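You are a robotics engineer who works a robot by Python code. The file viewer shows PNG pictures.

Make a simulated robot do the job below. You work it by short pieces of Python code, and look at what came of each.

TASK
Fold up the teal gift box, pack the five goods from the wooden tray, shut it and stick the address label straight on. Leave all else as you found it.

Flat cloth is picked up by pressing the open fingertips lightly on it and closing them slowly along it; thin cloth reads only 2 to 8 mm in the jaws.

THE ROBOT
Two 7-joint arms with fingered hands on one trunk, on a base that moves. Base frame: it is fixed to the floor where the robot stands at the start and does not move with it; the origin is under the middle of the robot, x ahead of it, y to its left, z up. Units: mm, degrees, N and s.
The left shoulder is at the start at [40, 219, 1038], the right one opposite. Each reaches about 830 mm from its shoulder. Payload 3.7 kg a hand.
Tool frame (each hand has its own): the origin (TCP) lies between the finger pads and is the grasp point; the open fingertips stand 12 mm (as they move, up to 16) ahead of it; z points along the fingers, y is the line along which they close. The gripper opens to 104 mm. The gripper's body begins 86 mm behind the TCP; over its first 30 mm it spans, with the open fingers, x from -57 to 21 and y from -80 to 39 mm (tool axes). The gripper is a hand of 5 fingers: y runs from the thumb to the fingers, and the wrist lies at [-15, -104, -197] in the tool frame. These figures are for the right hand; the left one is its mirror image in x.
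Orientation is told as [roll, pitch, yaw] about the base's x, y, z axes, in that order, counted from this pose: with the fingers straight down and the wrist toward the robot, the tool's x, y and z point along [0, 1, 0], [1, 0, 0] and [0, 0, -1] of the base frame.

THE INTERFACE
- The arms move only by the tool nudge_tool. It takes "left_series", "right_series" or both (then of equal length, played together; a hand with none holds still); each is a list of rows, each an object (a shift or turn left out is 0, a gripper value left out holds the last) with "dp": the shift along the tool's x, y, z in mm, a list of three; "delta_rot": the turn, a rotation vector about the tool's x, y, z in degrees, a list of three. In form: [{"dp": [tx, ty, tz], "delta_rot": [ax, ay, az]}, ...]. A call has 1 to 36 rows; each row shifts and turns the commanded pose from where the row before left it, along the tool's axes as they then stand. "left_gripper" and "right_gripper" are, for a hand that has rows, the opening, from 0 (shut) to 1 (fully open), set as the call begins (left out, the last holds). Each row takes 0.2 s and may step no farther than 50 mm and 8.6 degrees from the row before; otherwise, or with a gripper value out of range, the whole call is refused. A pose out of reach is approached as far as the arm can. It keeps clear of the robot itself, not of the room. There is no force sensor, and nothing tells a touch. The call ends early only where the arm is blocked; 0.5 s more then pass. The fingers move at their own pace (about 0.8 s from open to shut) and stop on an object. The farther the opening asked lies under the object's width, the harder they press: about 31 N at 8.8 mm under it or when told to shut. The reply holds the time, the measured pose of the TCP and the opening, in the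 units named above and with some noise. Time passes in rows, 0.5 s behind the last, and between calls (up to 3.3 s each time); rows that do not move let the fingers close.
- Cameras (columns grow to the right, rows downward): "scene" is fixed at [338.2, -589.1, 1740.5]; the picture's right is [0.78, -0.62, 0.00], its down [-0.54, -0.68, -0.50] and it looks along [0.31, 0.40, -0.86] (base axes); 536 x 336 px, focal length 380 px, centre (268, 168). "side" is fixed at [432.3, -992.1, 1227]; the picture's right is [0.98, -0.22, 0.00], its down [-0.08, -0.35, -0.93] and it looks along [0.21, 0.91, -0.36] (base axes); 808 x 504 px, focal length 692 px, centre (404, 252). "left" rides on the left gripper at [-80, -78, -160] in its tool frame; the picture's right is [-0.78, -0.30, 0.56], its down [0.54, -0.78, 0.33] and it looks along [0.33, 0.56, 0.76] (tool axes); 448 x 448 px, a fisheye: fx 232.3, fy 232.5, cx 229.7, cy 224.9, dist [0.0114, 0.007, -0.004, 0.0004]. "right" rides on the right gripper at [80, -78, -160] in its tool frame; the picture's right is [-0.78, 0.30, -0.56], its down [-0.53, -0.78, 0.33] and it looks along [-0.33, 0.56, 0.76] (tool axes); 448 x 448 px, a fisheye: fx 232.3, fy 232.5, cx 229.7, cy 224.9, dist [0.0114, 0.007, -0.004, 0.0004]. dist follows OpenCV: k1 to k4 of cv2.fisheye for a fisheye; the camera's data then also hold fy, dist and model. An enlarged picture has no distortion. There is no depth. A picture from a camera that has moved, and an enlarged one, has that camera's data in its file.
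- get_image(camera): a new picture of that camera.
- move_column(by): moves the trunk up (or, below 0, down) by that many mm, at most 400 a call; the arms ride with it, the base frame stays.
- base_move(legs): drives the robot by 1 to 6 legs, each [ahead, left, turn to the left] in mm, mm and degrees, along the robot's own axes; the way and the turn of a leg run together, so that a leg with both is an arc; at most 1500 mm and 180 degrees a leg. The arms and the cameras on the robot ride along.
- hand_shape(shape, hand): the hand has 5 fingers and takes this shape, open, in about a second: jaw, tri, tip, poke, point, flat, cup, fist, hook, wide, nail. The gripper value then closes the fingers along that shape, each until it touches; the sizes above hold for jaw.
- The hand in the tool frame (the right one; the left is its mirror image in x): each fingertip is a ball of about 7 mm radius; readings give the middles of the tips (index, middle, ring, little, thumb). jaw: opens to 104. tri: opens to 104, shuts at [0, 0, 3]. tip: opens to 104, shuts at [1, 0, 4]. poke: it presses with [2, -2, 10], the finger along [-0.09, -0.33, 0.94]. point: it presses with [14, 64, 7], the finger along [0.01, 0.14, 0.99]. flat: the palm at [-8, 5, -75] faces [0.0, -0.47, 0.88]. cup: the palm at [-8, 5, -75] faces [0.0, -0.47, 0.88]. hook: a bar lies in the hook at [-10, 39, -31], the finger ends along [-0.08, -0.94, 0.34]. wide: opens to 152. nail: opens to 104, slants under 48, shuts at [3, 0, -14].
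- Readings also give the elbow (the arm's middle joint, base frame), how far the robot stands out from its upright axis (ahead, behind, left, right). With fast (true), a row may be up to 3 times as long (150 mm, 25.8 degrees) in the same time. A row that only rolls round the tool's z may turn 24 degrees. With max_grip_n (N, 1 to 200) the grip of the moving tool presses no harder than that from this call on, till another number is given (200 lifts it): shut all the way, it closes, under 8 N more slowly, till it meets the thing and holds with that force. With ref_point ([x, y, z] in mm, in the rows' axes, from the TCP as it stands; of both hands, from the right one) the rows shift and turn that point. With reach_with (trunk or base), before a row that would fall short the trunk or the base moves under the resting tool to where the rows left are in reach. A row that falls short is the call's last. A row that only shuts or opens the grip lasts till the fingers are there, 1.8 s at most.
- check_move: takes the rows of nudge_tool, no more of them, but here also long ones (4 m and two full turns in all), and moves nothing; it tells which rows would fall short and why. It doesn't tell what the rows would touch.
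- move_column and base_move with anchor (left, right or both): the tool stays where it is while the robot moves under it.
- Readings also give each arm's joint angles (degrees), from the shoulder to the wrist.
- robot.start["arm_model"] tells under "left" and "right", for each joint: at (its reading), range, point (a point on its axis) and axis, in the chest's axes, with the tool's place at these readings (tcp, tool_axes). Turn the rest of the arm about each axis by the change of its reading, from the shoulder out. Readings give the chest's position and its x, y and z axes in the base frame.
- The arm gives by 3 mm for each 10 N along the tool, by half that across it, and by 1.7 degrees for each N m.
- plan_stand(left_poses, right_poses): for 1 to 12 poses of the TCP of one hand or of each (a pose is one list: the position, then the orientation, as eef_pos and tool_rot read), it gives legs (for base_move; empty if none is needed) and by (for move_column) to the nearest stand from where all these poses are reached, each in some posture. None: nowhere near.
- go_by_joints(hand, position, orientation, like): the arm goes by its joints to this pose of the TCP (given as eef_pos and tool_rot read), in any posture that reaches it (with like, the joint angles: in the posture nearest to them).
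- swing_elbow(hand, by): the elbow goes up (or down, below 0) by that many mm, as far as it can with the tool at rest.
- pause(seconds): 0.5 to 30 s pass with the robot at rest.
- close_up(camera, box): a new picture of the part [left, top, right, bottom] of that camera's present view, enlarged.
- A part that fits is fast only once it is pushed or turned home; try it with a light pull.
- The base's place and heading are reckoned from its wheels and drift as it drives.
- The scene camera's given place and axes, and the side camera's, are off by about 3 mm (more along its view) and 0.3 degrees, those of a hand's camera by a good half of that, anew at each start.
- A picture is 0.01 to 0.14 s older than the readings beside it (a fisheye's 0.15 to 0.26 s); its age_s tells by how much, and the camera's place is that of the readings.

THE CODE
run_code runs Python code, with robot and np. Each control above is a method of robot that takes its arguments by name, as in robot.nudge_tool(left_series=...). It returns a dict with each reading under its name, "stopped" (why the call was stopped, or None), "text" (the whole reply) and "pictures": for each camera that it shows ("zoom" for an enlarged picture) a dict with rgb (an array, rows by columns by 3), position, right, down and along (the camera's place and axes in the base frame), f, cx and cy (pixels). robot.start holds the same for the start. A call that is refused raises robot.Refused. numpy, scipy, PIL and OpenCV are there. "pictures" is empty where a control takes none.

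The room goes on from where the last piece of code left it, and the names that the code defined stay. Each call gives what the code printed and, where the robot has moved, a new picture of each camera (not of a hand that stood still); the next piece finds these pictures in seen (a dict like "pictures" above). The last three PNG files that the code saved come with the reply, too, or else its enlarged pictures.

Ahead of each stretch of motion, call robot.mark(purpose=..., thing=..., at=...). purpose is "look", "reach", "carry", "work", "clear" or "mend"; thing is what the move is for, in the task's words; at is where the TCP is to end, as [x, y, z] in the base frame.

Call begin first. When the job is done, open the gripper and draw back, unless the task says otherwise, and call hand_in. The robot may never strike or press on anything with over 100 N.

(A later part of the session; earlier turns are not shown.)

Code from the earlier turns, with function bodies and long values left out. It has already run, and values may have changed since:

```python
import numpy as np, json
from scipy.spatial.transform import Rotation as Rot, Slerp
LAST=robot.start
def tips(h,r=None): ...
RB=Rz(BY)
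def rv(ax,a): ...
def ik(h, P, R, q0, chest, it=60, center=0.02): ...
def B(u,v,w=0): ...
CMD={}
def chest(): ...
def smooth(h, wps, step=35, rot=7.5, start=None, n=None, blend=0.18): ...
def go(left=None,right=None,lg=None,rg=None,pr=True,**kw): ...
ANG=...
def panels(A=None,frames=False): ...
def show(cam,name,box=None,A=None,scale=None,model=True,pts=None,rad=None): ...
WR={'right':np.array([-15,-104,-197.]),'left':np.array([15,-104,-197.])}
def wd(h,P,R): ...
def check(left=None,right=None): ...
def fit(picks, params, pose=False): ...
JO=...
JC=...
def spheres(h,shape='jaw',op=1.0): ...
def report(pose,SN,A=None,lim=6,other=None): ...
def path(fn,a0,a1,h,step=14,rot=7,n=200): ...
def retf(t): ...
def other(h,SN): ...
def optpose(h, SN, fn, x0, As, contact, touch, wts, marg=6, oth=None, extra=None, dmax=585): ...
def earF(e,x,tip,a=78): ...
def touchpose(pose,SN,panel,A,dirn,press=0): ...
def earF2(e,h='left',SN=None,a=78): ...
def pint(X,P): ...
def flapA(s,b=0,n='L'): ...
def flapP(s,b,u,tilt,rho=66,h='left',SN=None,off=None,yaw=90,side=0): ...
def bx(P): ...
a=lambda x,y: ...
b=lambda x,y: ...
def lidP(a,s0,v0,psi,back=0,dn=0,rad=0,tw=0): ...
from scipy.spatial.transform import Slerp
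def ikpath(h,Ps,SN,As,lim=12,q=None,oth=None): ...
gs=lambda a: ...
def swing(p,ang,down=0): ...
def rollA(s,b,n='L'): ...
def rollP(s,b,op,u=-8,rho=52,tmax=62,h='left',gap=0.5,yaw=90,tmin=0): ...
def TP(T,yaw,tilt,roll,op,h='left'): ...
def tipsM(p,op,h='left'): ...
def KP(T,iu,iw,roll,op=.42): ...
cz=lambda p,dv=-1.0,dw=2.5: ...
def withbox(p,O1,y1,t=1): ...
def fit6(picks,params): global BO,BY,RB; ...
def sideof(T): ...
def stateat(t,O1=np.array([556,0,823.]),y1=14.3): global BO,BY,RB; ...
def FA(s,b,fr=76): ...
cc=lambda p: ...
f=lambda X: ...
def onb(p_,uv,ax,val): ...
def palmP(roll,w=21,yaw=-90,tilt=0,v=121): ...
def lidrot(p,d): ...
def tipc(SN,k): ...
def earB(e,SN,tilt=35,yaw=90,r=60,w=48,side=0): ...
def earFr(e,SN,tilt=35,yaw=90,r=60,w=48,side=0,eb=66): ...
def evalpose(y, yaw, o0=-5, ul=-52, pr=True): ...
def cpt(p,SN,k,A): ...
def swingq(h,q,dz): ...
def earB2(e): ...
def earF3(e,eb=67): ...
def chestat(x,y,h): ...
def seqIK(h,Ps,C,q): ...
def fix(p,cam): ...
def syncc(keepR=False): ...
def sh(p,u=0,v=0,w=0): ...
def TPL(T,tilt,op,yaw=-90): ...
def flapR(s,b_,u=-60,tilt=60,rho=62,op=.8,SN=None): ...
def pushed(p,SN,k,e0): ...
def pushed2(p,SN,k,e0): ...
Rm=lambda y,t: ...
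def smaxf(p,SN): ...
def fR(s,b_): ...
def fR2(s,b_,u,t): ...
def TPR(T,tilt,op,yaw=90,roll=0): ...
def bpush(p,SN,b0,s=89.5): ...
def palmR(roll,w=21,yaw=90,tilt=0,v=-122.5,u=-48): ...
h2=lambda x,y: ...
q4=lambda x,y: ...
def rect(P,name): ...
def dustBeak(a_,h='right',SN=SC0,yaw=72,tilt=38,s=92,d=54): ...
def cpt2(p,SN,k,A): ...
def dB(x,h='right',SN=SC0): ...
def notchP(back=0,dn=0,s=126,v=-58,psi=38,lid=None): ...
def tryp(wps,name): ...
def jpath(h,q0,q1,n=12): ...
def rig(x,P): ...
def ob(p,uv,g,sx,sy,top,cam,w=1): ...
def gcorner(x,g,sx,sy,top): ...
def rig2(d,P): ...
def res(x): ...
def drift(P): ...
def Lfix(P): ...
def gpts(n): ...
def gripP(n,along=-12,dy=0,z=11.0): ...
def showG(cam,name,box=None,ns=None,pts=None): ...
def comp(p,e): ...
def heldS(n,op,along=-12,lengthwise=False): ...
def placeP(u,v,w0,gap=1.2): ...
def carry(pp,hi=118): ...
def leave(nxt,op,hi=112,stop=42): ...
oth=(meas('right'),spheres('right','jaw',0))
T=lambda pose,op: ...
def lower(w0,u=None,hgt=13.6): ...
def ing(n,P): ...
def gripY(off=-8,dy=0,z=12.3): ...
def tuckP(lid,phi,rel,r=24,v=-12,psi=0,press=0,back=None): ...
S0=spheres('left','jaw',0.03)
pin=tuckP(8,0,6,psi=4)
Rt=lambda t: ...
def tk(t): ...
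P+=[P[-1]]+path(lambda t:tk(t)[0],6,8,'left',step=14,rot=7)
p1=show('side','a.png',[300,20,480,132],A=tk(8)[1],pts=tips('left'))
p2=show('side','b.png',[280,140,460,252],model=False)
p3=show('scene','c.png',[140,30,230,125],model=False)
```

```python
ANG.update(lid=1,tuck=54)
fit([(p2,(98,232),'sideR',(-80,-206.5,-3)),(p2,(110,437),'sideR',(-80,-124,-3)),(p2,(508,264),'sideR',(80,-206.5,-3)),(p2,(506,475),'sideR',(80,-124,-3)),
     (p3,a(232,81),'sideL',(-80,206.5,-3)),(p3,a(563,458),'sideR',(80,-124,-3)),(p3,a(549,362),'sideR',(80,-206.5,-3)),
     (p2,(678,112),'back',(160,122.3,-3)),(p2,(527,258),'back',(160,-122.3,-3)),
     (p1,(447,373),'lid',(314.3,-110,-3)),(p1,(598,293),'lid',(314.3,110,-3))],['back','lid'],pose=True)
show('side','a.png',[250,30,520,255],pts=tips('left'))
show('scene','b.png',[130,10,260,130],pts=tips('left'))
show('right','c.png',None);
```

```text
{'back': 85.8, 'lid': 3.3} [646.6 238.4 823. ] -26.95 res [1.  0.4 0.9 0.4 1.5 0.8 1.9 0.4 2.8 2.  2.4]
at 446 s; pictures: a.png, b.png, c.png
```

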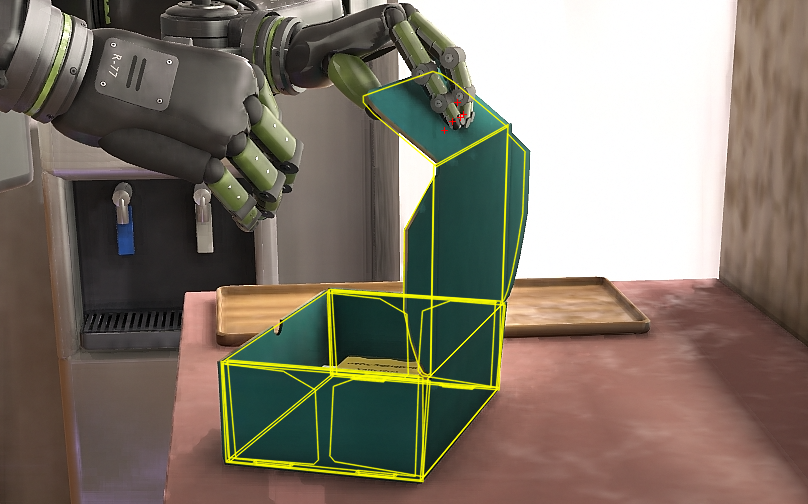

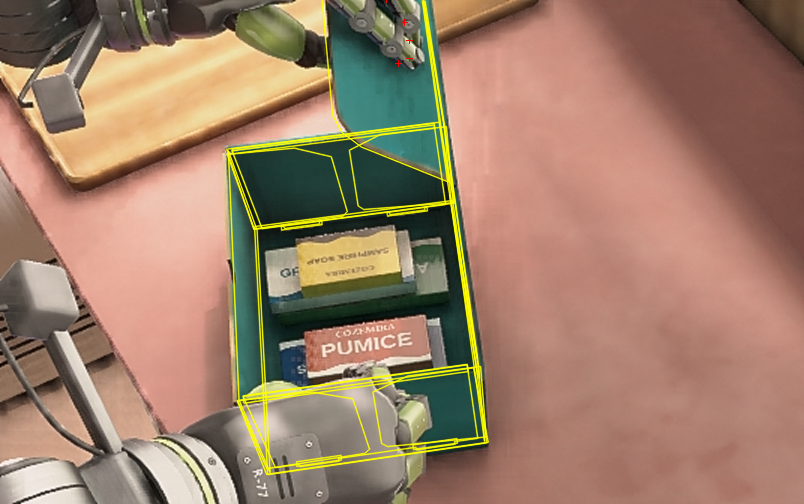

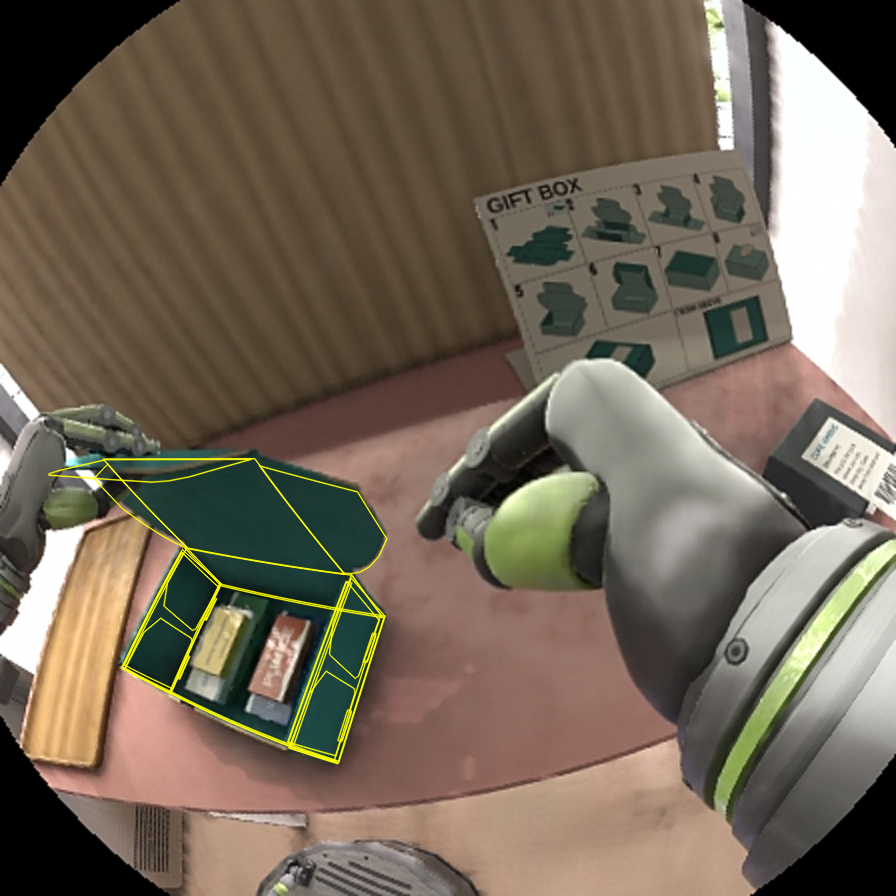

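```python
def flapP(h,lid,phi,rel,s=108,d=32,pitch=45,press=0,bk=0,dn=0):
    sg=1 if h=='left' else -1;k='dustL' if sg>0 else 'dustR';A={'lid':lid,k:phi}
    M=panels(A,True)[k][0];p=np.radians(pitch)
    z=-np.array([np.sin(p),sg*np.cos(p),0]);y=np.array([0,0,-1.]);R=M[:3,:3]@rv([sg,0,0],rel)@np.c_[np.cross(y,z),y,z]
    P=(M@[160+s-press,sg*(114.5+d),-1.5+dn,1])[:3]
    return (P-R[:,2]*(3.5+bk),R)
SL0=spheres('left','jaw',0.02);SR0=spheres('right','jaw',0.02)
def hh(pl,pr_,SL=SL0,SR=SR0):
    P=pl[0]+SL[0][:,:3]@pl[1].T;Q=pr_[0]+SR[0][:,:3]@pr_[1].T
    D=np.linalg.norm(P[:,None]-Q[None],axis=-1)-SL[0][:,3][:,None]-SR[0][:,3][None];i,j=np.unravel_index(D.argmin(),D.shape);return round(D.min()),SL[1][i],SR[1][j]
KF=np.array([[3,0,0,0],[-1,0,0,2],[-2,10,8,2],[-3,30,5,1.5],[-2,60,-8,0],[2,80,-20,0],[8,97,-30,0],[28,97,-30,0],[48,97,-30,0]],float)
for pitch in(40,52):
  print('pitch',pitch)
  ql=np.array([90,50,-80,100,90,-60,0.]);qr=np.array(LAST['right_joint angles'],float)
  for lid,phi,rel,pr_ in KF:
    A={'lid':lid,'dustL':phi,'dustR':phi}
    pl=flapP('left',lid,phi,rel,pitch=pitch);pR=flapP('right',lid,phi,rel,pitch=pitch)
    ql,e1,pt1=ik('left',*pl,ql,chest());qr,e2,pt2=ik('right',*pR,qr,chest())
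    print(lid,phi,rel,bx(pl[0]),'wr',bx(pl[0]+pl[1]@WR['left']),wd('left',*pl),wd('right',*pR),ql.round(),qr.round(),round(e1),round(e2),pt1[3].round(),pt2[3].round(),hh(pl,pR))
    print('     ',' '.join(x for x in report(pl,SL0,A,9).split() if not ('dustL' in x and int(x.split(':')[1])>-2)))
```

```text
pitch 40
3.0 0.0 0.0 [ 87. 149. 190.] wr [-14. 310. 307.] 430.0 471.0 [ 72.  56. -66.  98.  85. -42.  60.] [ 67.  49. -56.  87.  94. -50.  41.] 0 0 [ 656.  786. 1084.] [ 208.  -16. 1061.] (270, 'itip', 'itip')
      
-1.0 0.0 0.0 [ 95. 149. 189.] wr [  2. 310. 313.] 446.0 487.0 [ 68.  52. -59.  94.  86. -49.  58.] [ 65.  44. -50.  82.  92. -57.  41.] 0 0 [ 660.  769. 1069.] [ 228.   -8. 1051.] (270, 'itip', 'itip')
      
-2.0 10.0 8.0 [ 90. 149. 190.] wr [-45. 269. 320.] 396.0 432.0 [ 69.  53. -61. 107.  58. -56.  95.] [ 66.  49. -55.  98.  68. -54.  77.] 0 0 [ 658.  775. 1072.] [ 205.  -16. 1060.] (270, 'ttip', 'ttip')
      ltip/dustL:-4 mtip/dustL:-2 rtip/dustL:-3
-3.0 30.0 5.0 [ 81. 144. 191.] wr [-80. 216. 327.] 363.0 390.0 [ 65.  47. -56. 115.  40. -77. 116.] [ 66.  47. -56. 108.  47. -68. 105.] 0 0 [ 663.  743. 1050.] [ 216.  -13. 1057.] (258, 'ttip', 'ttip')
      mtip/dustL:-2 rtip/dustL:-2
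-2.0 60.0 -8.0 [ 67. 132. 192.] wr [-110.  149.  327.] 347.0 361.0 [  66.   36.  -59.  119.   26. -100.  131.] [ 66.  39. -57. 115.  30. -90. 124.] 0 0 [ 669.  687. 1039.] [ 255.    4. 1042.] (177, 'cam', 'cam')
      itip/dustL:-2
2.0 80.0 -20.0 [ 55. 121. 191.] wr [-131.  112.  313.] 340.0 345.0 [  51.   21.  -45.  120.    1. -113.  120.] [  55.   29.  -48.  119.   12. -103.  122.] 0 0 [628. 626. 959.] [282.  44. 984.] (119, 'wrist', 'wrist')
      itip/dustL:-3 ttip/dustL:-2
8.0 97.0 -30.0 [ 43. 112. 187.] wr [-152.   79.  289.] 338.0 335.0 [  28.   -9.  -27.  121.  -42. -100.   92.] [ 31.  -1. -26. 121. -28. -99.  93.] 0 0 [478. 529. 871.] [306. 208. 875.] (53, 'wrist', 'wrist')
      itip/dustL:-4 t1/dustL:-2 ttip/dustL:-2
28.0 97.0 -30.0 [  9. 112. 166.] wr [-210.   79.  196.] 313.0 304.0 [ 10.  -1. -36. 126. -57. -77. 112.] [ 10.   4. -31. 128. -45. -71. 109.] 0 0 [420. 613. 828.] [202. 238. 829.] (53, 'wrist', 'wrist')
      itip/dustL:-4 t1/dustL:-2 ttip/dustL:-2
48.0 97.0 -30.0 [-16. 112. 135.] wr [-232.   79.   88.] 354.0 345.0 [ -0.   8. -41. 117. -85. -64. 149.] [ -5.   6. -30. 119. -80. -46. 148.] 0 0 [395. 681. 821.] [125. 268. 821.] (53, 'wrist', 'wrist')
      itip/dustL:-4 t1/dustL:-2 ttip/dustL:-2
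pitch 52
3.0 0.0 0.0 [ 87. 149. 190.] wr [-14. 282. 338.] 429.0 466.0 [ 78.  53. -69.  99.  77. -53.  63.] [ 76.  48. -64.  88.  86. -55.  46.] 0 0 [ 666.  767. 1102.] [ 222.  -19. 1090.] (268, 'itip', 'itip')
      
-1.0 0.0 0.0 [ 95. 149. 190.] wr [  5. 282. 344.] 447.0 484.0 [ 78.  50. -67.  94.  81. -57.  60.] [ 76.  45. -62.  83.  87. -60.  44.] 0 0 [ 671.  752. 1100.] [ 240.  -14. 1090.] (268, 'itip', 'itip')
      
-2.0 10.0 8.0 [ 91. 148. 190.] wr [-33. 243. 350.] 410.0 441.0 [ 80.  50. -70. 104.  62. -65.  91.] [ 78.  47. -67.  95.  68. -62.  76.] 0 0 [ 672.  750. 1106.] [ 229.  -18. 1100.] (263, 'cam', 'cam')
      ltip/dustL:-2 mtip/dustL:-2 rtip/dustL:-3
-3.0 30.0 5.0 [ 82. 144. 191.] wr [-60. 193. 356.] 387.0 411.0 [ 83.  45. -73. 109.  51. -81. 114.] [ 81.  45. -70. 103.  54. -75. 102.] 0 0 [ 679.  724. 1113.] [ 242.  -15. 1108.] (205, 'cam', 'cam')
      mtip/dustL:-2 rtip/dustL:-2
-2.0 60.0 -8.0 [ 68. 132. 193.] wr [-85. 132. 356.] 378.0 390.0 [ 89.  37. -81. 111.  47. -97. 136.] [ 85.  39. -75. 108.  46. -91. 125.] 0 0 [ 686.  679. 1135.] [ 275.   -3. 1119.] (132, 'cam', 'cam')
      itip/dustL:-2
2.0 80.0 -20.0 [ 56. 121. 191.] wr [-106.   98.  344.] 370.0 374.0 [  90.   32.  -84.  113.   43. -106.  148.] [  85.   35.  -78.  112.   40. -100.  137.] 0 0 [ 686.  651. 1138.] [ 293.    6. 1117.] (91, 'cam', 'cam')
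      itip/dustL:-3 ttip/dustL:-2
8.0 97.0 -30.0 [ 44. 111. 188.] wr [-129.   68.  322.] 363.0 360.0 [  86.   27.  -84.  115.   36. -115.  157.] [  78.   30.  -75.  116.   28. -110.  143.] 3 0 [ 683.  623. 1119.] [ 312.   21. 1083.] (31, 'wrist', 'wrist')
      itip/dustL:-5 ttip/dustL:-2
28.0 97.0 -30.0 [  9. 111. 167.] wr [-199.   68.  235.] 315.0 305.0 [ 16.  -6. -35. 126. -54. -90.  98.] [ 18.   2. -32. 128. -40. -88.  98.] 0 0 [434. 574. 840.] [244. 227. 842.] (31, 'wrist', 'wrist')
      itip/dustL:-5 ttip/dustL:-2
48.0 97.0 -30.0 [-16. 111. 136.] wr [-235.   68.  128.] 333.0 321.0 [  1.   3. -41. 122. -75. -70. 129.] [ -1.   6. -33. 124. -66. -59. 126.] 0 0 [390. 656. 820.] [145. 261. 821.] (31, 'wrist', 'wrist')
      itip/dustL:-5 ttip/dustL:-2
at 446 s; pictures: none, as the robot has not moved
```

```python
def itip(h,op):
    t=np.array(JC['i'][3])*(1-op)+np.array(JO['i'][3])*op
    return t*([-1,1,1] if h=='left' else [1,1,1])
def pushP(h,lid,phi,chi,pitch,op,s,d,roll=None,press=0,off=6.8,back=None):
    sg=1 if h=='left' else -1;k='dustL' if sg>0 else 'dustR';A={'lid':lid,k:phi}
    if back:A['back']=back
    F=panels(A,True);p=np.radians(pitch)
    lam=(back or ANG['back'])+lid-90
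    M0=panels({'lid':90-ANG['back']+(lam if roll is None else roll),k:chi},True)[k][0][:3,:3]
    z=-np.array([np.sin(p),sg*np.cos(p),0]);y=np.array([0,0,-1.]);R=M0@np.c_[np.cross(y,z),y,z]
    P=(F[k][0]@[160+s-press,sg*(114.5+d),-1.5-off,1])[:3]
    return (P-R@itip(h,op),R)
#           lid phi chi pitch op  s   d  roll press
KF=np.array([[0,  0,  0, 38, 0,119,44,-4,0],
             [-2, 0,  2, 38, 0,119,44,-6,2],
             [-3,10, 21, 38, 0,119,44,-7,2],
             [-4,32, 32, 38, 0,119,43,-8,1.2],
             [-3,58, 38, 38, 0,119,41,-7,0],
             [0, 82, 44, 38, 0,119,39,-4,0],
             [4, 90, 36, 38,.3,119,37,0,0],
             [8, 99, 28, 38,.3,119,35,2,0],
             [34,99, 20, 37,.3,119,34,8,0],
             [61,97, 14, 36,.3,119,33,12,0]],float)
def fp(h,t,op=None):
    k=[np.interp(t,np.arange(len(KF)),KF[:,j]) for j in range(9)]
    if op is not None:k[4]=op
    return pushP(h,*k)
def fA(t):
    k=[np.interp(t,np.arange(len(KF)),KF[:,j]) for j in range(2)];return {'lid':k[0],'dustL':k[1],'dustR':k[1]}
ql=np.array([72,56,-66,98,85,-42,60.]);qr=np.array(LAST['right_joint angles'],float)
for t in np.arange(0,9.01,1):
    A=fA(t);pl=fp('left',t);pR=fp('right',t);op=np.interp(t,np.arange(len(KF)),KF[:,4])
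    ql,e1,pt1=ik('left',*pl,ql,chest());qr,e2,pt2=ik('right',*pR,qr,chest())
    print(t,bx(pl[0]),'wr',bx(pl[0]+pl[1]@WR['left']),wd('left',*pl),wd('right',*pR),ql.round(),qr.round(),round(e1),round(e2),pt1[3].round(),pt2[3].round())
    print('     ',report(pl,spheres('left','jaw',max(op,.02)),A,9))
```

```text
0.0 [ 93. 165. 196.] wr [ -3. 330. 312.] 445.0 488.0 [ 66.  55. -56.  94.  89. -48.  55.] [ 66.  47. -52.  82.  97. -55.  38.] 0 0 [ 654.  783. 1067.] [ 214.  -14. 1058.]
      i2/dustL:3 itip/dustL:-1 m2/dustL:6 mtip/dustL:-1 r2/dustL:6 rtip/dustL:-0 t2/dustL:5 ttip/dustL:-1
1.0 [ 97. 165. 193.] wr [ -1. 326. 314.] 446.0 489.0 [ 66.  54. -55.  94.  86. -50.  58.] [ 64.  45. -48.  82.  92. -58.  42.] 0 0 [ 655.  778. 1064.] [ 221.   -9. 1049.]
      i2/dustL:3 itip/dustL:-1 ltip/dustL:9 m2/dustL:5 mtip/dustL:-1 r2/dustL:5 rtip/dustL:-1 t2/dustL:5 ttip/dustL:-1
2.0 [ 89. 163. 194.] wr [-52. 279. 322.] 390.0 427.0 [ 66.  55. -58. 109.  57. -57.  97.] [ 65.  51. -53.  99.  67. -55.  80.] 0 0 [ 654.  785. 1068.] [ 195.  -17. 1058.]
      i1/dustL:9 i2/dustL:2 itip/dustL:-1 ltip/dustL:6 m2/dustL:3 mtip/dustL:-3 r2/dustL:0 rtip/dustL:-5 t2/dustL:6 ttip/dustL:-0
3.0 [ 75. 157. 197.] wr [-83. 241. 330.] 358.0 390.0 [ 64.  51. -54. 116.  44. -72. 113.] [ 65.  51. -54. 109.  52. -64. 101.] 0 0 [ 657.  766. 1054.] [ 197.  -17. 1058.]
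      i2/dustL:3 itip/dustL:-1 ltip/dustL:8 m2/dustL:6 mtip/dustL:-1 r2/dustL:6 rtip/dustL:-0 t2/dustL:5 ttip/dustL:-1
4.0 [ 59. 143. 200.] wr [-110.  209.  331.] 335.0 360.0 [ 63.  47. -53. 121.  36. -83. 121.] [ 63.  48. -53. 116.  43. -73. 111.] 0 0 [ 660.  745. 1043.] [ 206.  -13. 1050.]
      i2/dustL:5 itip/dustL:-1 mtip/dustL:2 rtip/dustL:8 t1/dustL:6 t2/dustL:-0 ttip/dustL:-3
5.0 [ 46. 127. 199.] wr [-135.  173.  322.] 316.0 334.0 [ 58.  39. -51. 125.  24. -95. 125.] [ 58.  42. -49. 121.  30. -84. 117.] 0 0 [ 656.  710. 1011.] [ 225.    3. 1018.]
      i2/dustL:5 itip/dustL:-1 mtip/dustL:5 t1/dustL:2 t2/dustL:-6 ttip/dustL:-7
6.0 [ 26. 113. 196.] wr [-155.  185.  305.] 294.0 314.0 [ 48.  38. -43. 130.  20. -89. 115.] [ 48.  43. -42. 126.  29. -77. 110.] 0 0 [635. 719. 973.] [203.  11. 990.]
      i2/dustL:3 itip/dustL:-2 mtip/dustL:6 t2/dustL:8 ttip/dustL:8
7.0 [ 19. 111. 192.] wr [-154.  207.  296.] 291.0 316.0 [ 43.  41. -39. 131.  25. -79. 109.] [ 45.  47. -39. 126.  35. -67. 102.] 0 0 [625. 744. 968.] [179.   8. 987.]
      i2/dustL:3 itip/dustL:-2 mtip/dustL:8 t2/dustL:3 ttip/dustL:-0
8.0 [-27. 114. 160.] wr [-195.  235.  244.] 256.0 287.0 [ 21.  43. -27. 138.  20. -65.  97.] [ 24.  51. -28. 132.  33. -51.  92.] 0 0 [562. 790. 920.] [109.  27. 958.]
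      i2/dustL:3 itip/dustL:-2 mtip/dustL:8 ttip/dustL:2
9.0 [-55. 118. 109.] wr [-216.  256.  181.] 262.0 295.0 [  2.  43. -21. 137.  17. -46.  86.] [  9.  55. -25. 130.  31. -32.  84.] 0 0 [498. 830. 900.] [ 56.  42. 954.]
      i2/dustL:3 itip/dustL:-2 mtip/dustL:9
at 446 s; pictures: none, as the robot has not moved
```

```python
KF=np.array([[0,  0,  0, 38, 0,119,45,-4,0],
             [-2, 0,  2, 38, 0,119,45,-6,2],
             [-3,10, 21, 38, 0,119,45,-7,2],
             [-4,32, 32, 38, 0,119,44,-8,1.2],
             [-3,58, 39, 38, 0,119,42,-7,0],
             [0, 84, 47, 38, 0,119,40,-4,0],
             [2, 90, 40, 38,.5,119,39,-2,0],
             [8,101, 22, 38,.5,119,36,2,0],
             [34,101,12, 38,.5,119,35,7,0],
             [60,98,  5, 38,.5,119,34,10,0]],float)
ql=np.array([72,56,-66,98,85,-42,60.]);qr=np.array(LAST['right_joint angles'],float)
for t in np.arange(5,9.01,.5):
    A=fA(t);pl=fp('left',t);pR=fp('right',t);op=np.interp(t,np.arange(len(KF)),KF[:,4])
    ql,e1,pt1=ik('left',*pl,ql,chest());qr,e2,pt2=ik('right',*pR,qr,chest())
    print(t,bx(pl[0]),'wr',bx(pl[0]+pl[1]@WR['left']),wd('left',*pl),wd('right',*pR),ql.round(),qr.round(),round(e1),round(e2),pt1[3].round(),pt2[3].round(),report(pl,spheres('left','jaw',max(op,.02)),A,12))
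bkp=lambda p,d:(p[0]-p[1][:,2]*d,p[1])
gl,gr=fp('left',0),fp('right',0)
p0=CMD['left'];sl=Slerp([0,1],Rot.from_matrix([p0[1],gl[1]]));Rt=lambda t:sl(t).as_matrix()
PL=[p0]+smooth('left',[bkp(p0,30),(bkp(p0,72)[0]+RB@[0,14,0],Rt(.08)),(B(22,120,305),Rt(.55)),(B(70,212,255),Rt(.95)),bkp(gl,34),gl],step=32,rot=7.5)
r0=CMD['right']
PR=smooth('right',[(B(80,-240,250),gr[1]),bkp(gr,34),gr],step=25,rot=7.5)
PR=[r0]*(len(PL)-len(PR))+PR
A0={'lid':0,'tuck':54}
for pl,pr_ in zip(PL,PR):print(bx(pl[0]),wd('left',*pl),report(pl,spheres('left','jaw',.5),A0,16),'|',bx(pr_[0]),report(pr_,spheres('right','jaw',.5),A0,16))
print(check(left=PL,right=PR))
ts=np.r_[np.arange(0,9.01,.5)]
print(check(left=PL[3::2]+[fp('left',t) for t in ts],right=PR[3::2]+[fp('right',t) for t in ts]))
```

```text
5.0 [ 45. 125. 199.] wr [-138.  161.  322.] 316.0 331.0 [ 60.  38. -54. 125.  23. -98. 129.] [ 62.  43. -55. 122.  29. -86. 124.] 0 0 [ 660.  702. 1018.] [ 230.   -2. 1034.] i2/dustL:5 itip/dustL:-1 mtip/dustL:5 t1/dustL:2 t2/dustL:-6 ttip/dustL:-7
5.5 [ 33. 114. 199.] wr [-149.  162.  318.] 305.0 320.0 [ 56.  36. -50. 128.  21. -98. 124.] [ 55.  41. -48. 125.  28. -86. 118.] 0 0 [652. 699. 998.] [ 228.    8. 1008.] i2/dustL:3 itip/dustL:-2 mtip/dustL:5 t2/dustL:9 ttip/dustL:10
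6.0 [ 21. 105. 198.] wr [-160.  164.  314.] 294.0 309.0 [ 53.  36. -48. 130.  20. -96. 122.] [ 53.  41. -46. 127.  28. -84. 116.] 0 0 [646. 701. 988.] [221.  11. 998.] i1/dustL:11 i2/dustL:2 itip/dustL:-2 mtip/dustL:6
6.5 [ 14. 106. 195.] wr [-160.  194.  305.] 287.0 309.0 [ 48.  41. -43. 132.  24. -85. 114.] [ 48.  46. -42. 127.  34. -73. 107.] 0 0 [635. 734. 981.] [190.   6. 995.] i2/dustL:2 itip/dustL:-2 mtip/dustL:7
7.0 [  8. 108. 192.] wr [-154.  221.  296.] 289.0 317.0 [ 43.  46. -39. 131.  31. -73. 106.] [ 45.  50. -39. 125.  42. -61.  97.] 0 0 [625. 764. 980.] [164.   1. 998.] i2/dustL:3 itip/dustL:-2 mtip/dustL:8
7.5 [-17. 111. 178.] wr [-173.  238.  275.] 271.0 303.0 [ 34.  48. -34. 135.  31. -66. 100.] [ 38.  55. -36. 128.  44. -53.  92.] 0 0 [603. 791. 965.] [129.   2. 996.] i2/dustL:2 itip/dustL:-2 mtip/dustL:8
8.0 [-38. 114. 158.] wr [-186.  253.  250.] 262.0 297.0 [ 25.  51. -30. 137.  31. -57.  94.] [ 31.  59. -35. 130.  46. -43.  86.] 0 0 [579. 818. 956.] [ 97.   4. 999.] i2/dustL:2 itip/dustL:-2 mtip/dustL:9
8.5 [-55. 117. 135.] wr [-197.  264.  225.] 260.0 298.0 [ 17.  53. -28. 137.  30. -50.  90.] [ 25.  62. -34. 130.  47. -35.  80.] 0 0 [558. 839. 953.] [  74.    7. 1003.] i1/dustL:12 i2/dustL:2 itip/dustL:-2 mtip/dustL:9
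9.0 [-65. 120. 109.] wr [-201.  275.  197.] 268.0 307.0 [ 10.  55. -27. 136.  30. -41.  85.] [ 21.  65. -36. 128.  49. -27.  74.] 0 0 [541. 856. 953.] [  59.    9. 1007.] i1/dustL:12 i2/dustL:2 itip/dustL:-2 mtip/dustL:9 rtip/sideL:11 rtip/stripL:11
[ 70. -12. 252.] 373.0  | [  21. -281.  255.] 
[ 46.  -9. 271.] 353.0  | [  21. -281.  255.] 
[ 22.   1. 292.] 328.0  | [  21. -281.  255.] 
[ 11.  18. 299.] 310.0  | [  21. -281.  255.] 
[  8.  40. 302.] 298.0  | [  21. -281.  255.] 
[ 10.  65. 304.] 295.0  | [  21. -281.  255.] 
[ 15.  91. 305.] 301.0  | [  21. -281.  255.] 
[ 21. 115. 305.] 314.0  | [  21. -281.  255.] 
[ 29. 140. 302.] 333.0  | [  45. -268.  254.] 
[ 41. 168. 292.] 360.0  | [  64. -254.  253.] 
[ 55. 194. 276.] 391.0  | [  79. -241.  250.] 
[ 68. 210. 259.] 421.0  | [  89. -224.  241.] 
[ 82. 208. 238.] 440.0  | [  94. -204.  225.] 
[ 96. 191. 214.] 452.0  | [  95. -185.  210.] 
[ 93. 166. 196.] 445.0  | [  93. -166.  196.] 
check 15 rows: ok
True
check 25 rows: ok
True
at 446 s; pictures: scene, side
```

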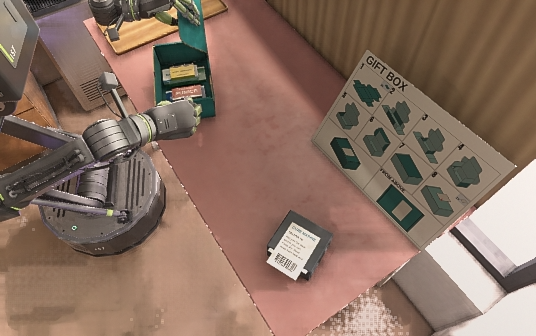

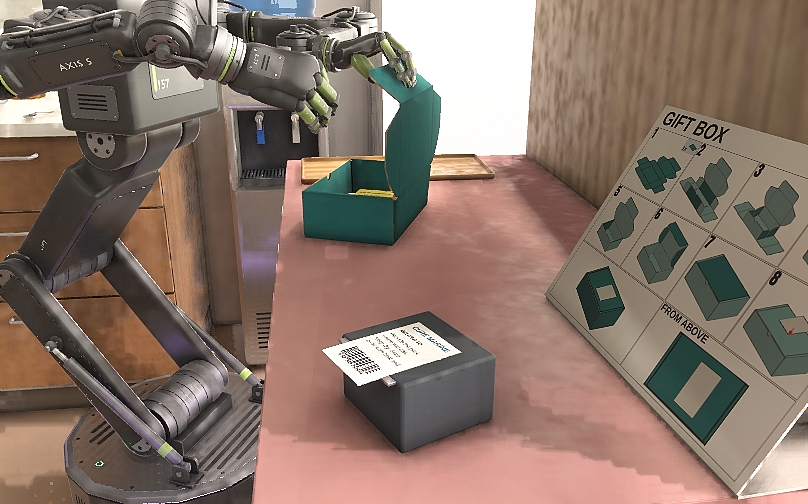

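```python
KF[:,6]=[42,42,42,41.5,40,38.5,38,35,34,33]
gl,gr=fp('left',0),fp('right',0)
PL=[p0]+smooth('left',[bkp(p0,30),(bkp(p0,72)[0]+RB@[0,14,0],Rt(.08)),(B(22,120,305),Rt(.55)),(B(70,210,255),Rt(.95)),bkp(gl,34),gl],step=32,rot=7.5)
PR=smooth('right',[(B(80,-240,250),gr[1]),bkp(gr,34),gr],step=25,rot=7.5)
PR=[r0]*(len(PL)-len(PR))+PR
robot.mark(purpose='reach',thing='both dust flaps of the gift box lid',at=[float(x) for x in gl[0]])
go(left=PL,right=PR,lg=0.5,rg=0.5)
ANG.update(lid=0)
tp=np.vstack([tips('left'),tips('right')])
p1=show('side','a.png',[280,30,520,200],pts=tp)
p2=show('scene','b.png',[130,0,270,130],pts=tp)
p3=show('left','c.png',None,pts=tp)
```

```text
t 451.5 stopped None base [220.9, 495.9, -30.6] chest z 1138.8
left box [ 94.9 163.6 198.5] w 52.0 q [ 70.  56. -62.  94.  91. -45.  55.] elbow [ 655.  786. 1080.] err [1.6 0.3 2.8] 0.2
   tips [[127.5, 157.0, 198.7], [127.0, 167.3, 185.0], [127.6, 180.5, 174.4], [127.9, 198.7, 170.5], [60.6, 160.5, 199.8]]
right box [  94.6 -164.7  193.6] w 50.6 q [ 76.  51. -70.  82. 108. -46.  35.] elbow [ 199.  -22. 1096.] err [ 1.3 -1.3 -2.1] 0.2
   tips [[127.3, -157.4, 193.6], [126.9, -168.7, 180.0], [127.4, -180.8, 168.6], [128.7, -200.7, 165.0], [60.4, -162.0, 194.6]]
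at 452 s; pictures: scene, right, left, side, a.png, b.png, c.png
```

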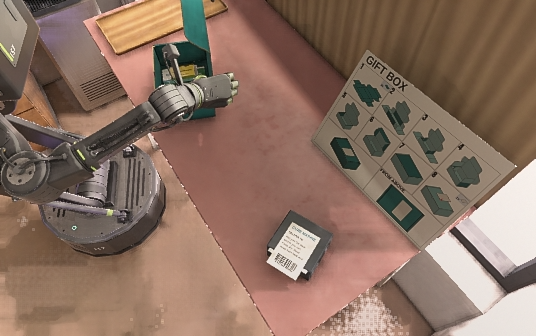

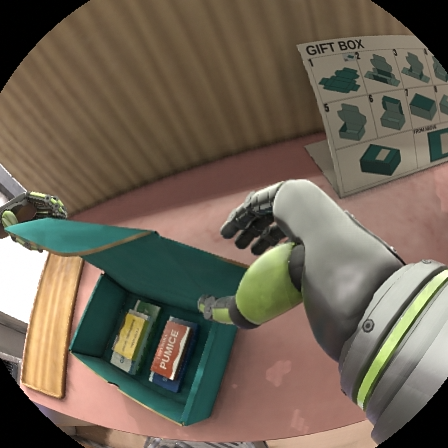

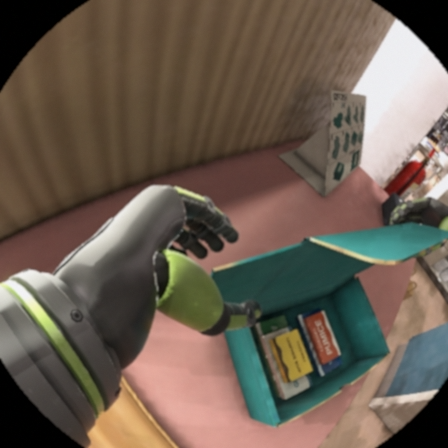

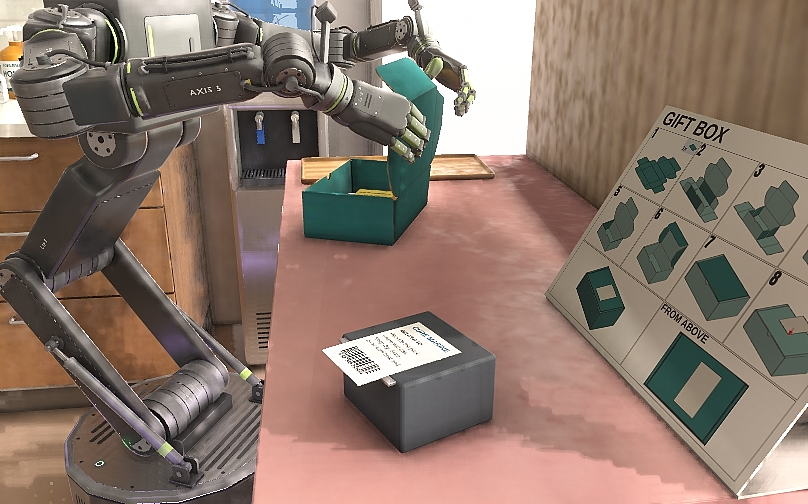

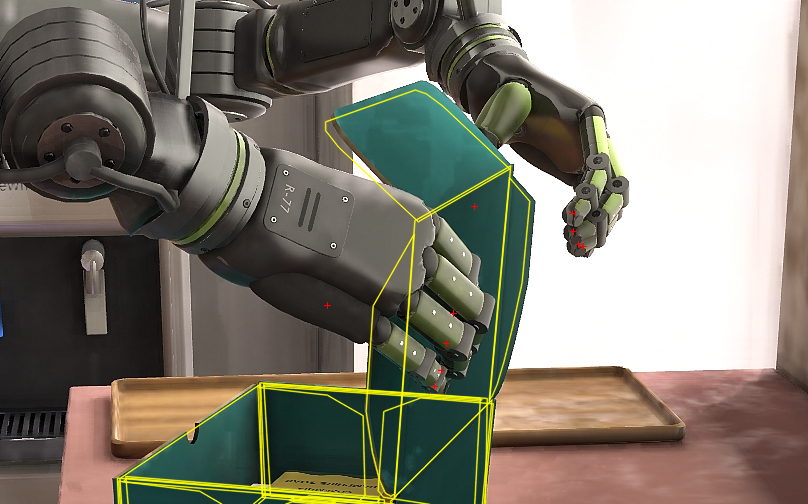

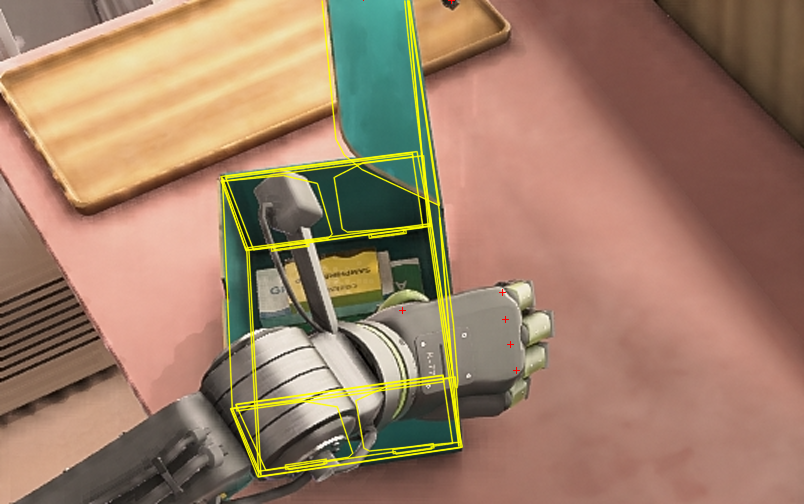

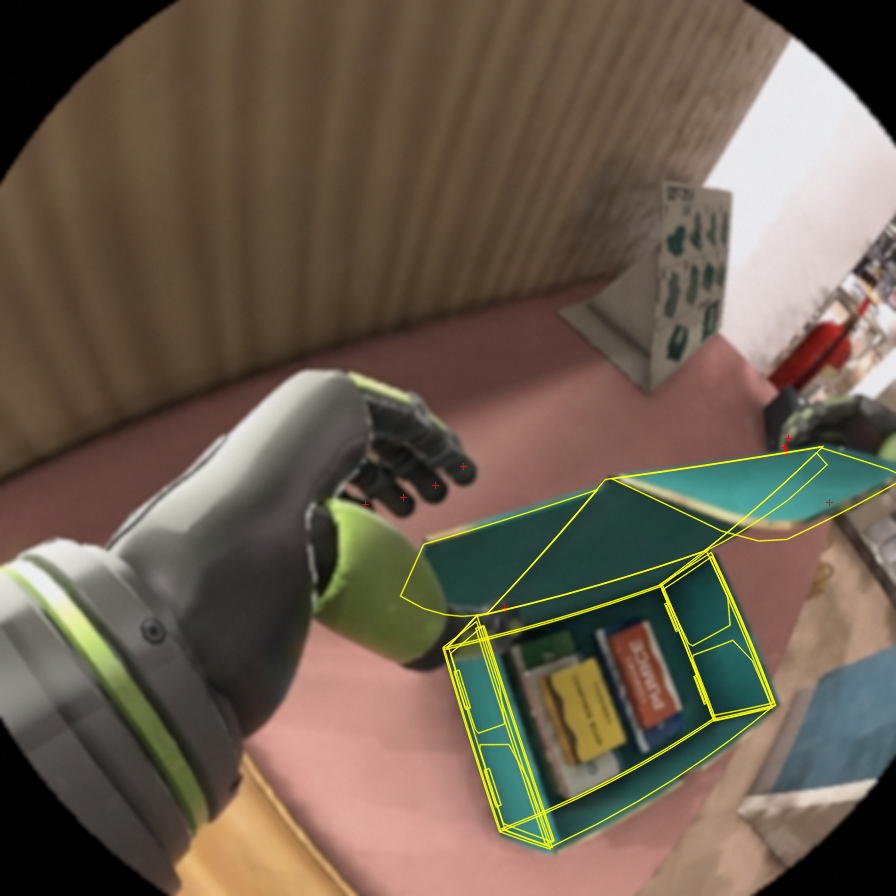

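```python
ANG.update(tuck=48)
robot.mark(purpose='work',thing='fold in both dust flaps of the gift box lid',at=[float(x) for x in fp('left',5)[0]])
go(left=[gl],right=[gr],lg=0,rg=0,max_grip_n=30)
def both(t0,t1,step=9,rot=5,op=None,f=None):
    f=f or fp
    aa=np.linspace(t0,t1,200);P=[f('left',x,op) for x in aa];L=[0]
    for A_,Bq in zip(P,P[1:]):L.append(L[-1]+max(np.linalg.norm(Bq[0]-A_[0])/step,np.degrees(Rot.from_matrix(Bq[1]@A_[1].T).magnitude())/rot))
    N=int(np.ceil(L[-1]));ts=[np.interp(t,L,aa) for t in np.linspace(0,L[-1],N+1)[1:]]
    return dict(left=[f('left',t,op) for t in ts],right=[f('right',t,op) for t in ts])
if max(LAST['left_width'],LAST['right_width'])<6:
    go(**both(0,3,step=6,rot=4.5))
tp=np.vstack([tips('left'),tips('right')])
p1=show('side','a.png',[280,30,520,255],A=fA(3),pts=tp)
p2=show('right','b.png',None,A=fA(3),pts=tp)
p3=show('left','c.png',None,A=fA(3),pts=tp)
```

```text
t 455.0 stopped None base [220.9, 495.9, -30.6] chest z 1138.8
left box [ 93.2 163.5 198.3] w 0.0 q [ 70.  56. -62.  95.  91. -44.  55.] elbow [ 656.  786. 1083.] err [-0.1  0.1  2.6] 0.4
   tips [[99.0, 157.0, 200.8], [95.9, 167.9, 186.5], [95.4, 180.3, 176.5], [92.8, 198.7, 172.8], [86.7, 161.0, 197.7]]
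right box [  92.9 -164.4  194.3] w 0.0 q [ 76.  52. -70.  82. 108. -46.  36.] elbow [ 203.  -23. 1099.] err [-0.3 -1.  -1.4] 0.3
   tips [[98.3, -159.4, 195.8], [95.3, -168.7, 182.7], [92.3, -180.7, 173.2], [92.0, -200.8, 167.9], [85.4, -163.0, 193.2]]
t 457.7 stopped None base [220.9, 495.9, -30.6] chest z 1140.5
left box [ 76.4 156.7 202.1] w 0.0 q [ 73.  54. -66. 116.  46. -67. 118.] elbow [ 658.  779. 1092.] err [0.5 1.3 4.8] 0.6
   tips [[84.9, 153.8, 202.7], [76.4, 164.2, 188.7], [69.1, 172.9, 181.2], [55.7, 187.6, 179.5], [71.0, 151.6, 200.6]]
right box [  77.9 -155.2  198.4] w 0.0 q [ 83.  55. -78. 108.  55. -54. 109.] elbow [ 184.  -26. 1122.] err [2.1 0.2 1.1] 0.4
   tips [[84.2, -154.1, 198.6], [75.3, -161.6, 185.6], [67.2, -171.1, 177.2], [56.0, -186.7, 175.0], [71.3, -149.5, 196.9]]
at 458 s; pictures: scene, right, left, side, a.png, b.png, c.png
```

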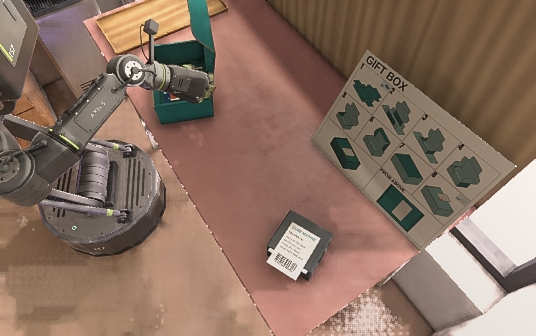

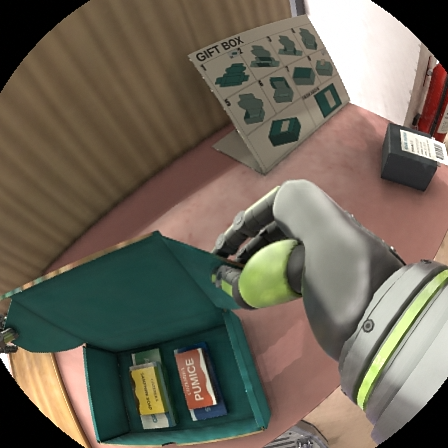

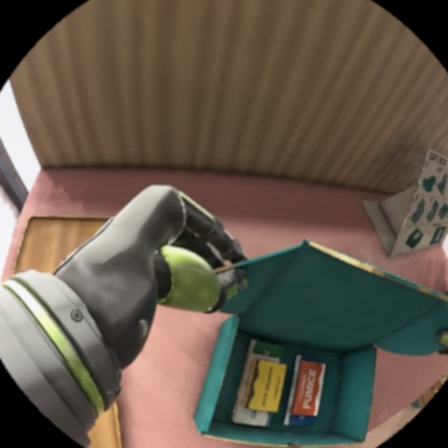

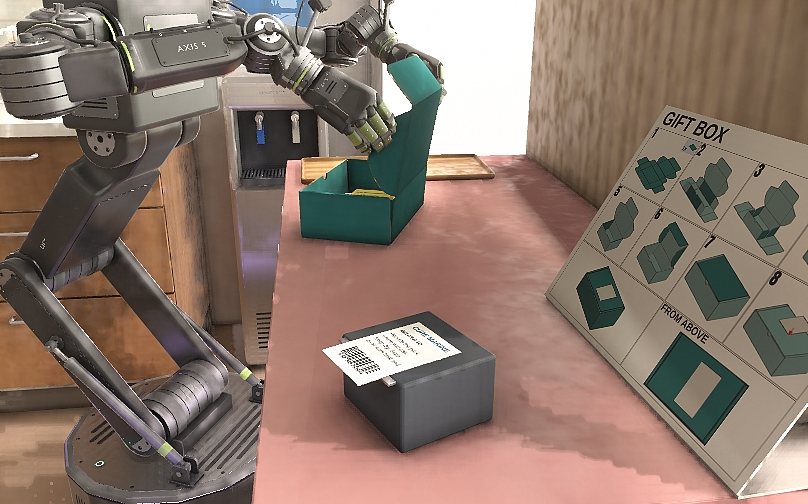

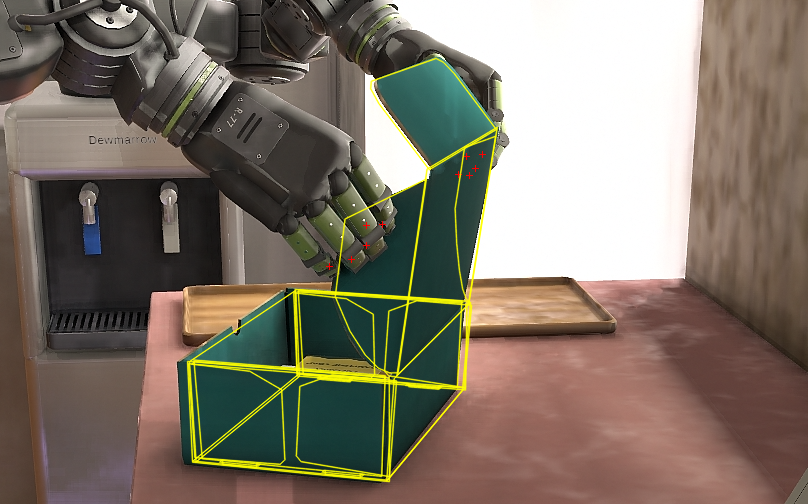

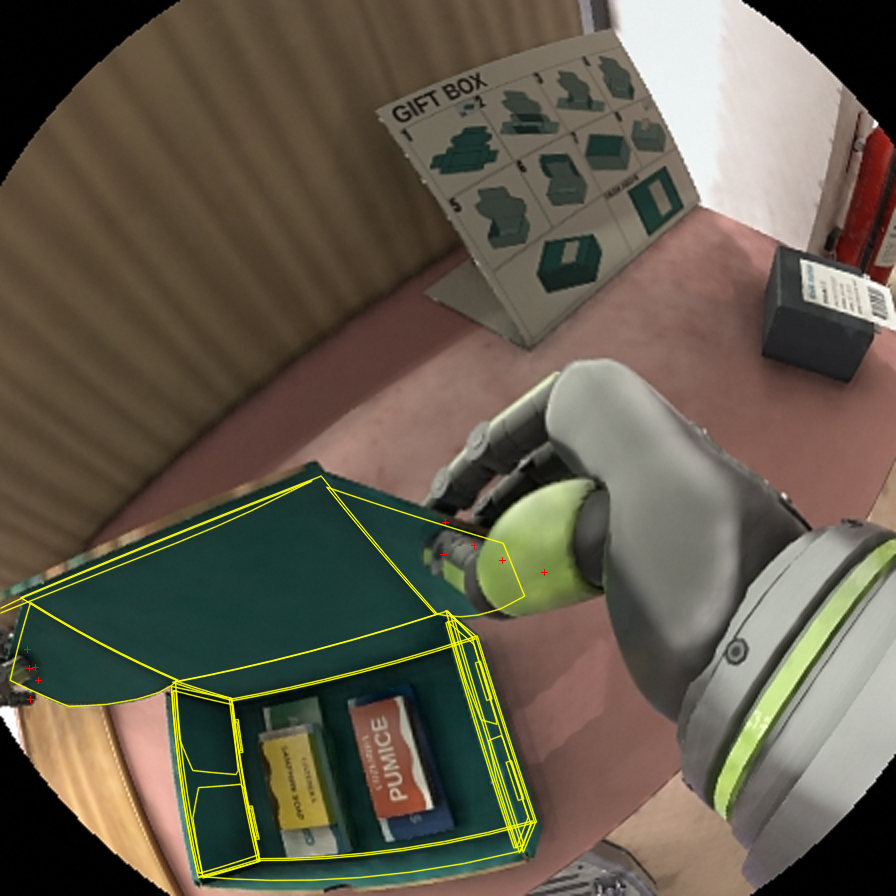

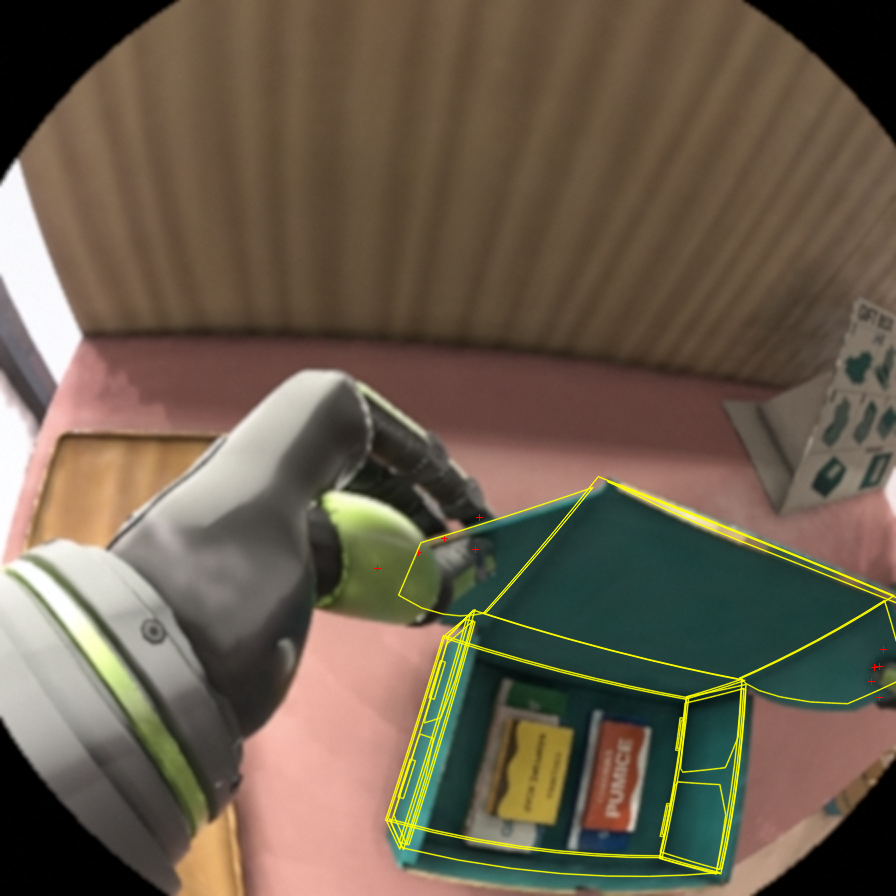

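```python
go(**both(3,5,step=7,rot=4.5),lg=0,rg=0,max_grip_n=10)
tp=np.vstack([tips('left'),tips('right')])
p1=show('side','a.png',[280,30,520,255],A=fA(5),pts=tp)
p2=show('right','b.png',None,A=fA(5),pts=tp)
p3=show('scene','c.png',[130,0,250,130],A=fA(5),pts=tp)
```

```text
t 459.6 stopped None base [220.9, 495.9, -30.6] chest z 1139.2
left box [ 46.5 127.9 202.9] w 0.0 q [ 75.  44. -71. 126.  29. -92. 141.] elbow [ 674.  720. 1083.] err [0.3 3.  3.8] 0.9
   tips [[56.4, 127.8, 204.6], [45.7, 132.5, 192.8], [34.0, 140.8, 182.7], [19.7, 152.5, 179.2], [41.8, 118.1, 202.1]]
right box [  45.5 -130.2  197.6] w 0.0 q [ 84.  49. -81. 122.  35. -77. 138.] elbow [ 218.  -23. 1114.] err [-0.7 -5.4 -1.5] 0.9
   tips [[57.0, -132.0, 199.5], [44.0, -134.7, 185.7], [31.7, -141.2, 177.0], [17.2, -155.3, 173.3], [43.0, -122.6, 196.4]]
at 460 s; pictures: scene, right, left, side, a.png, b.png, c.png
```

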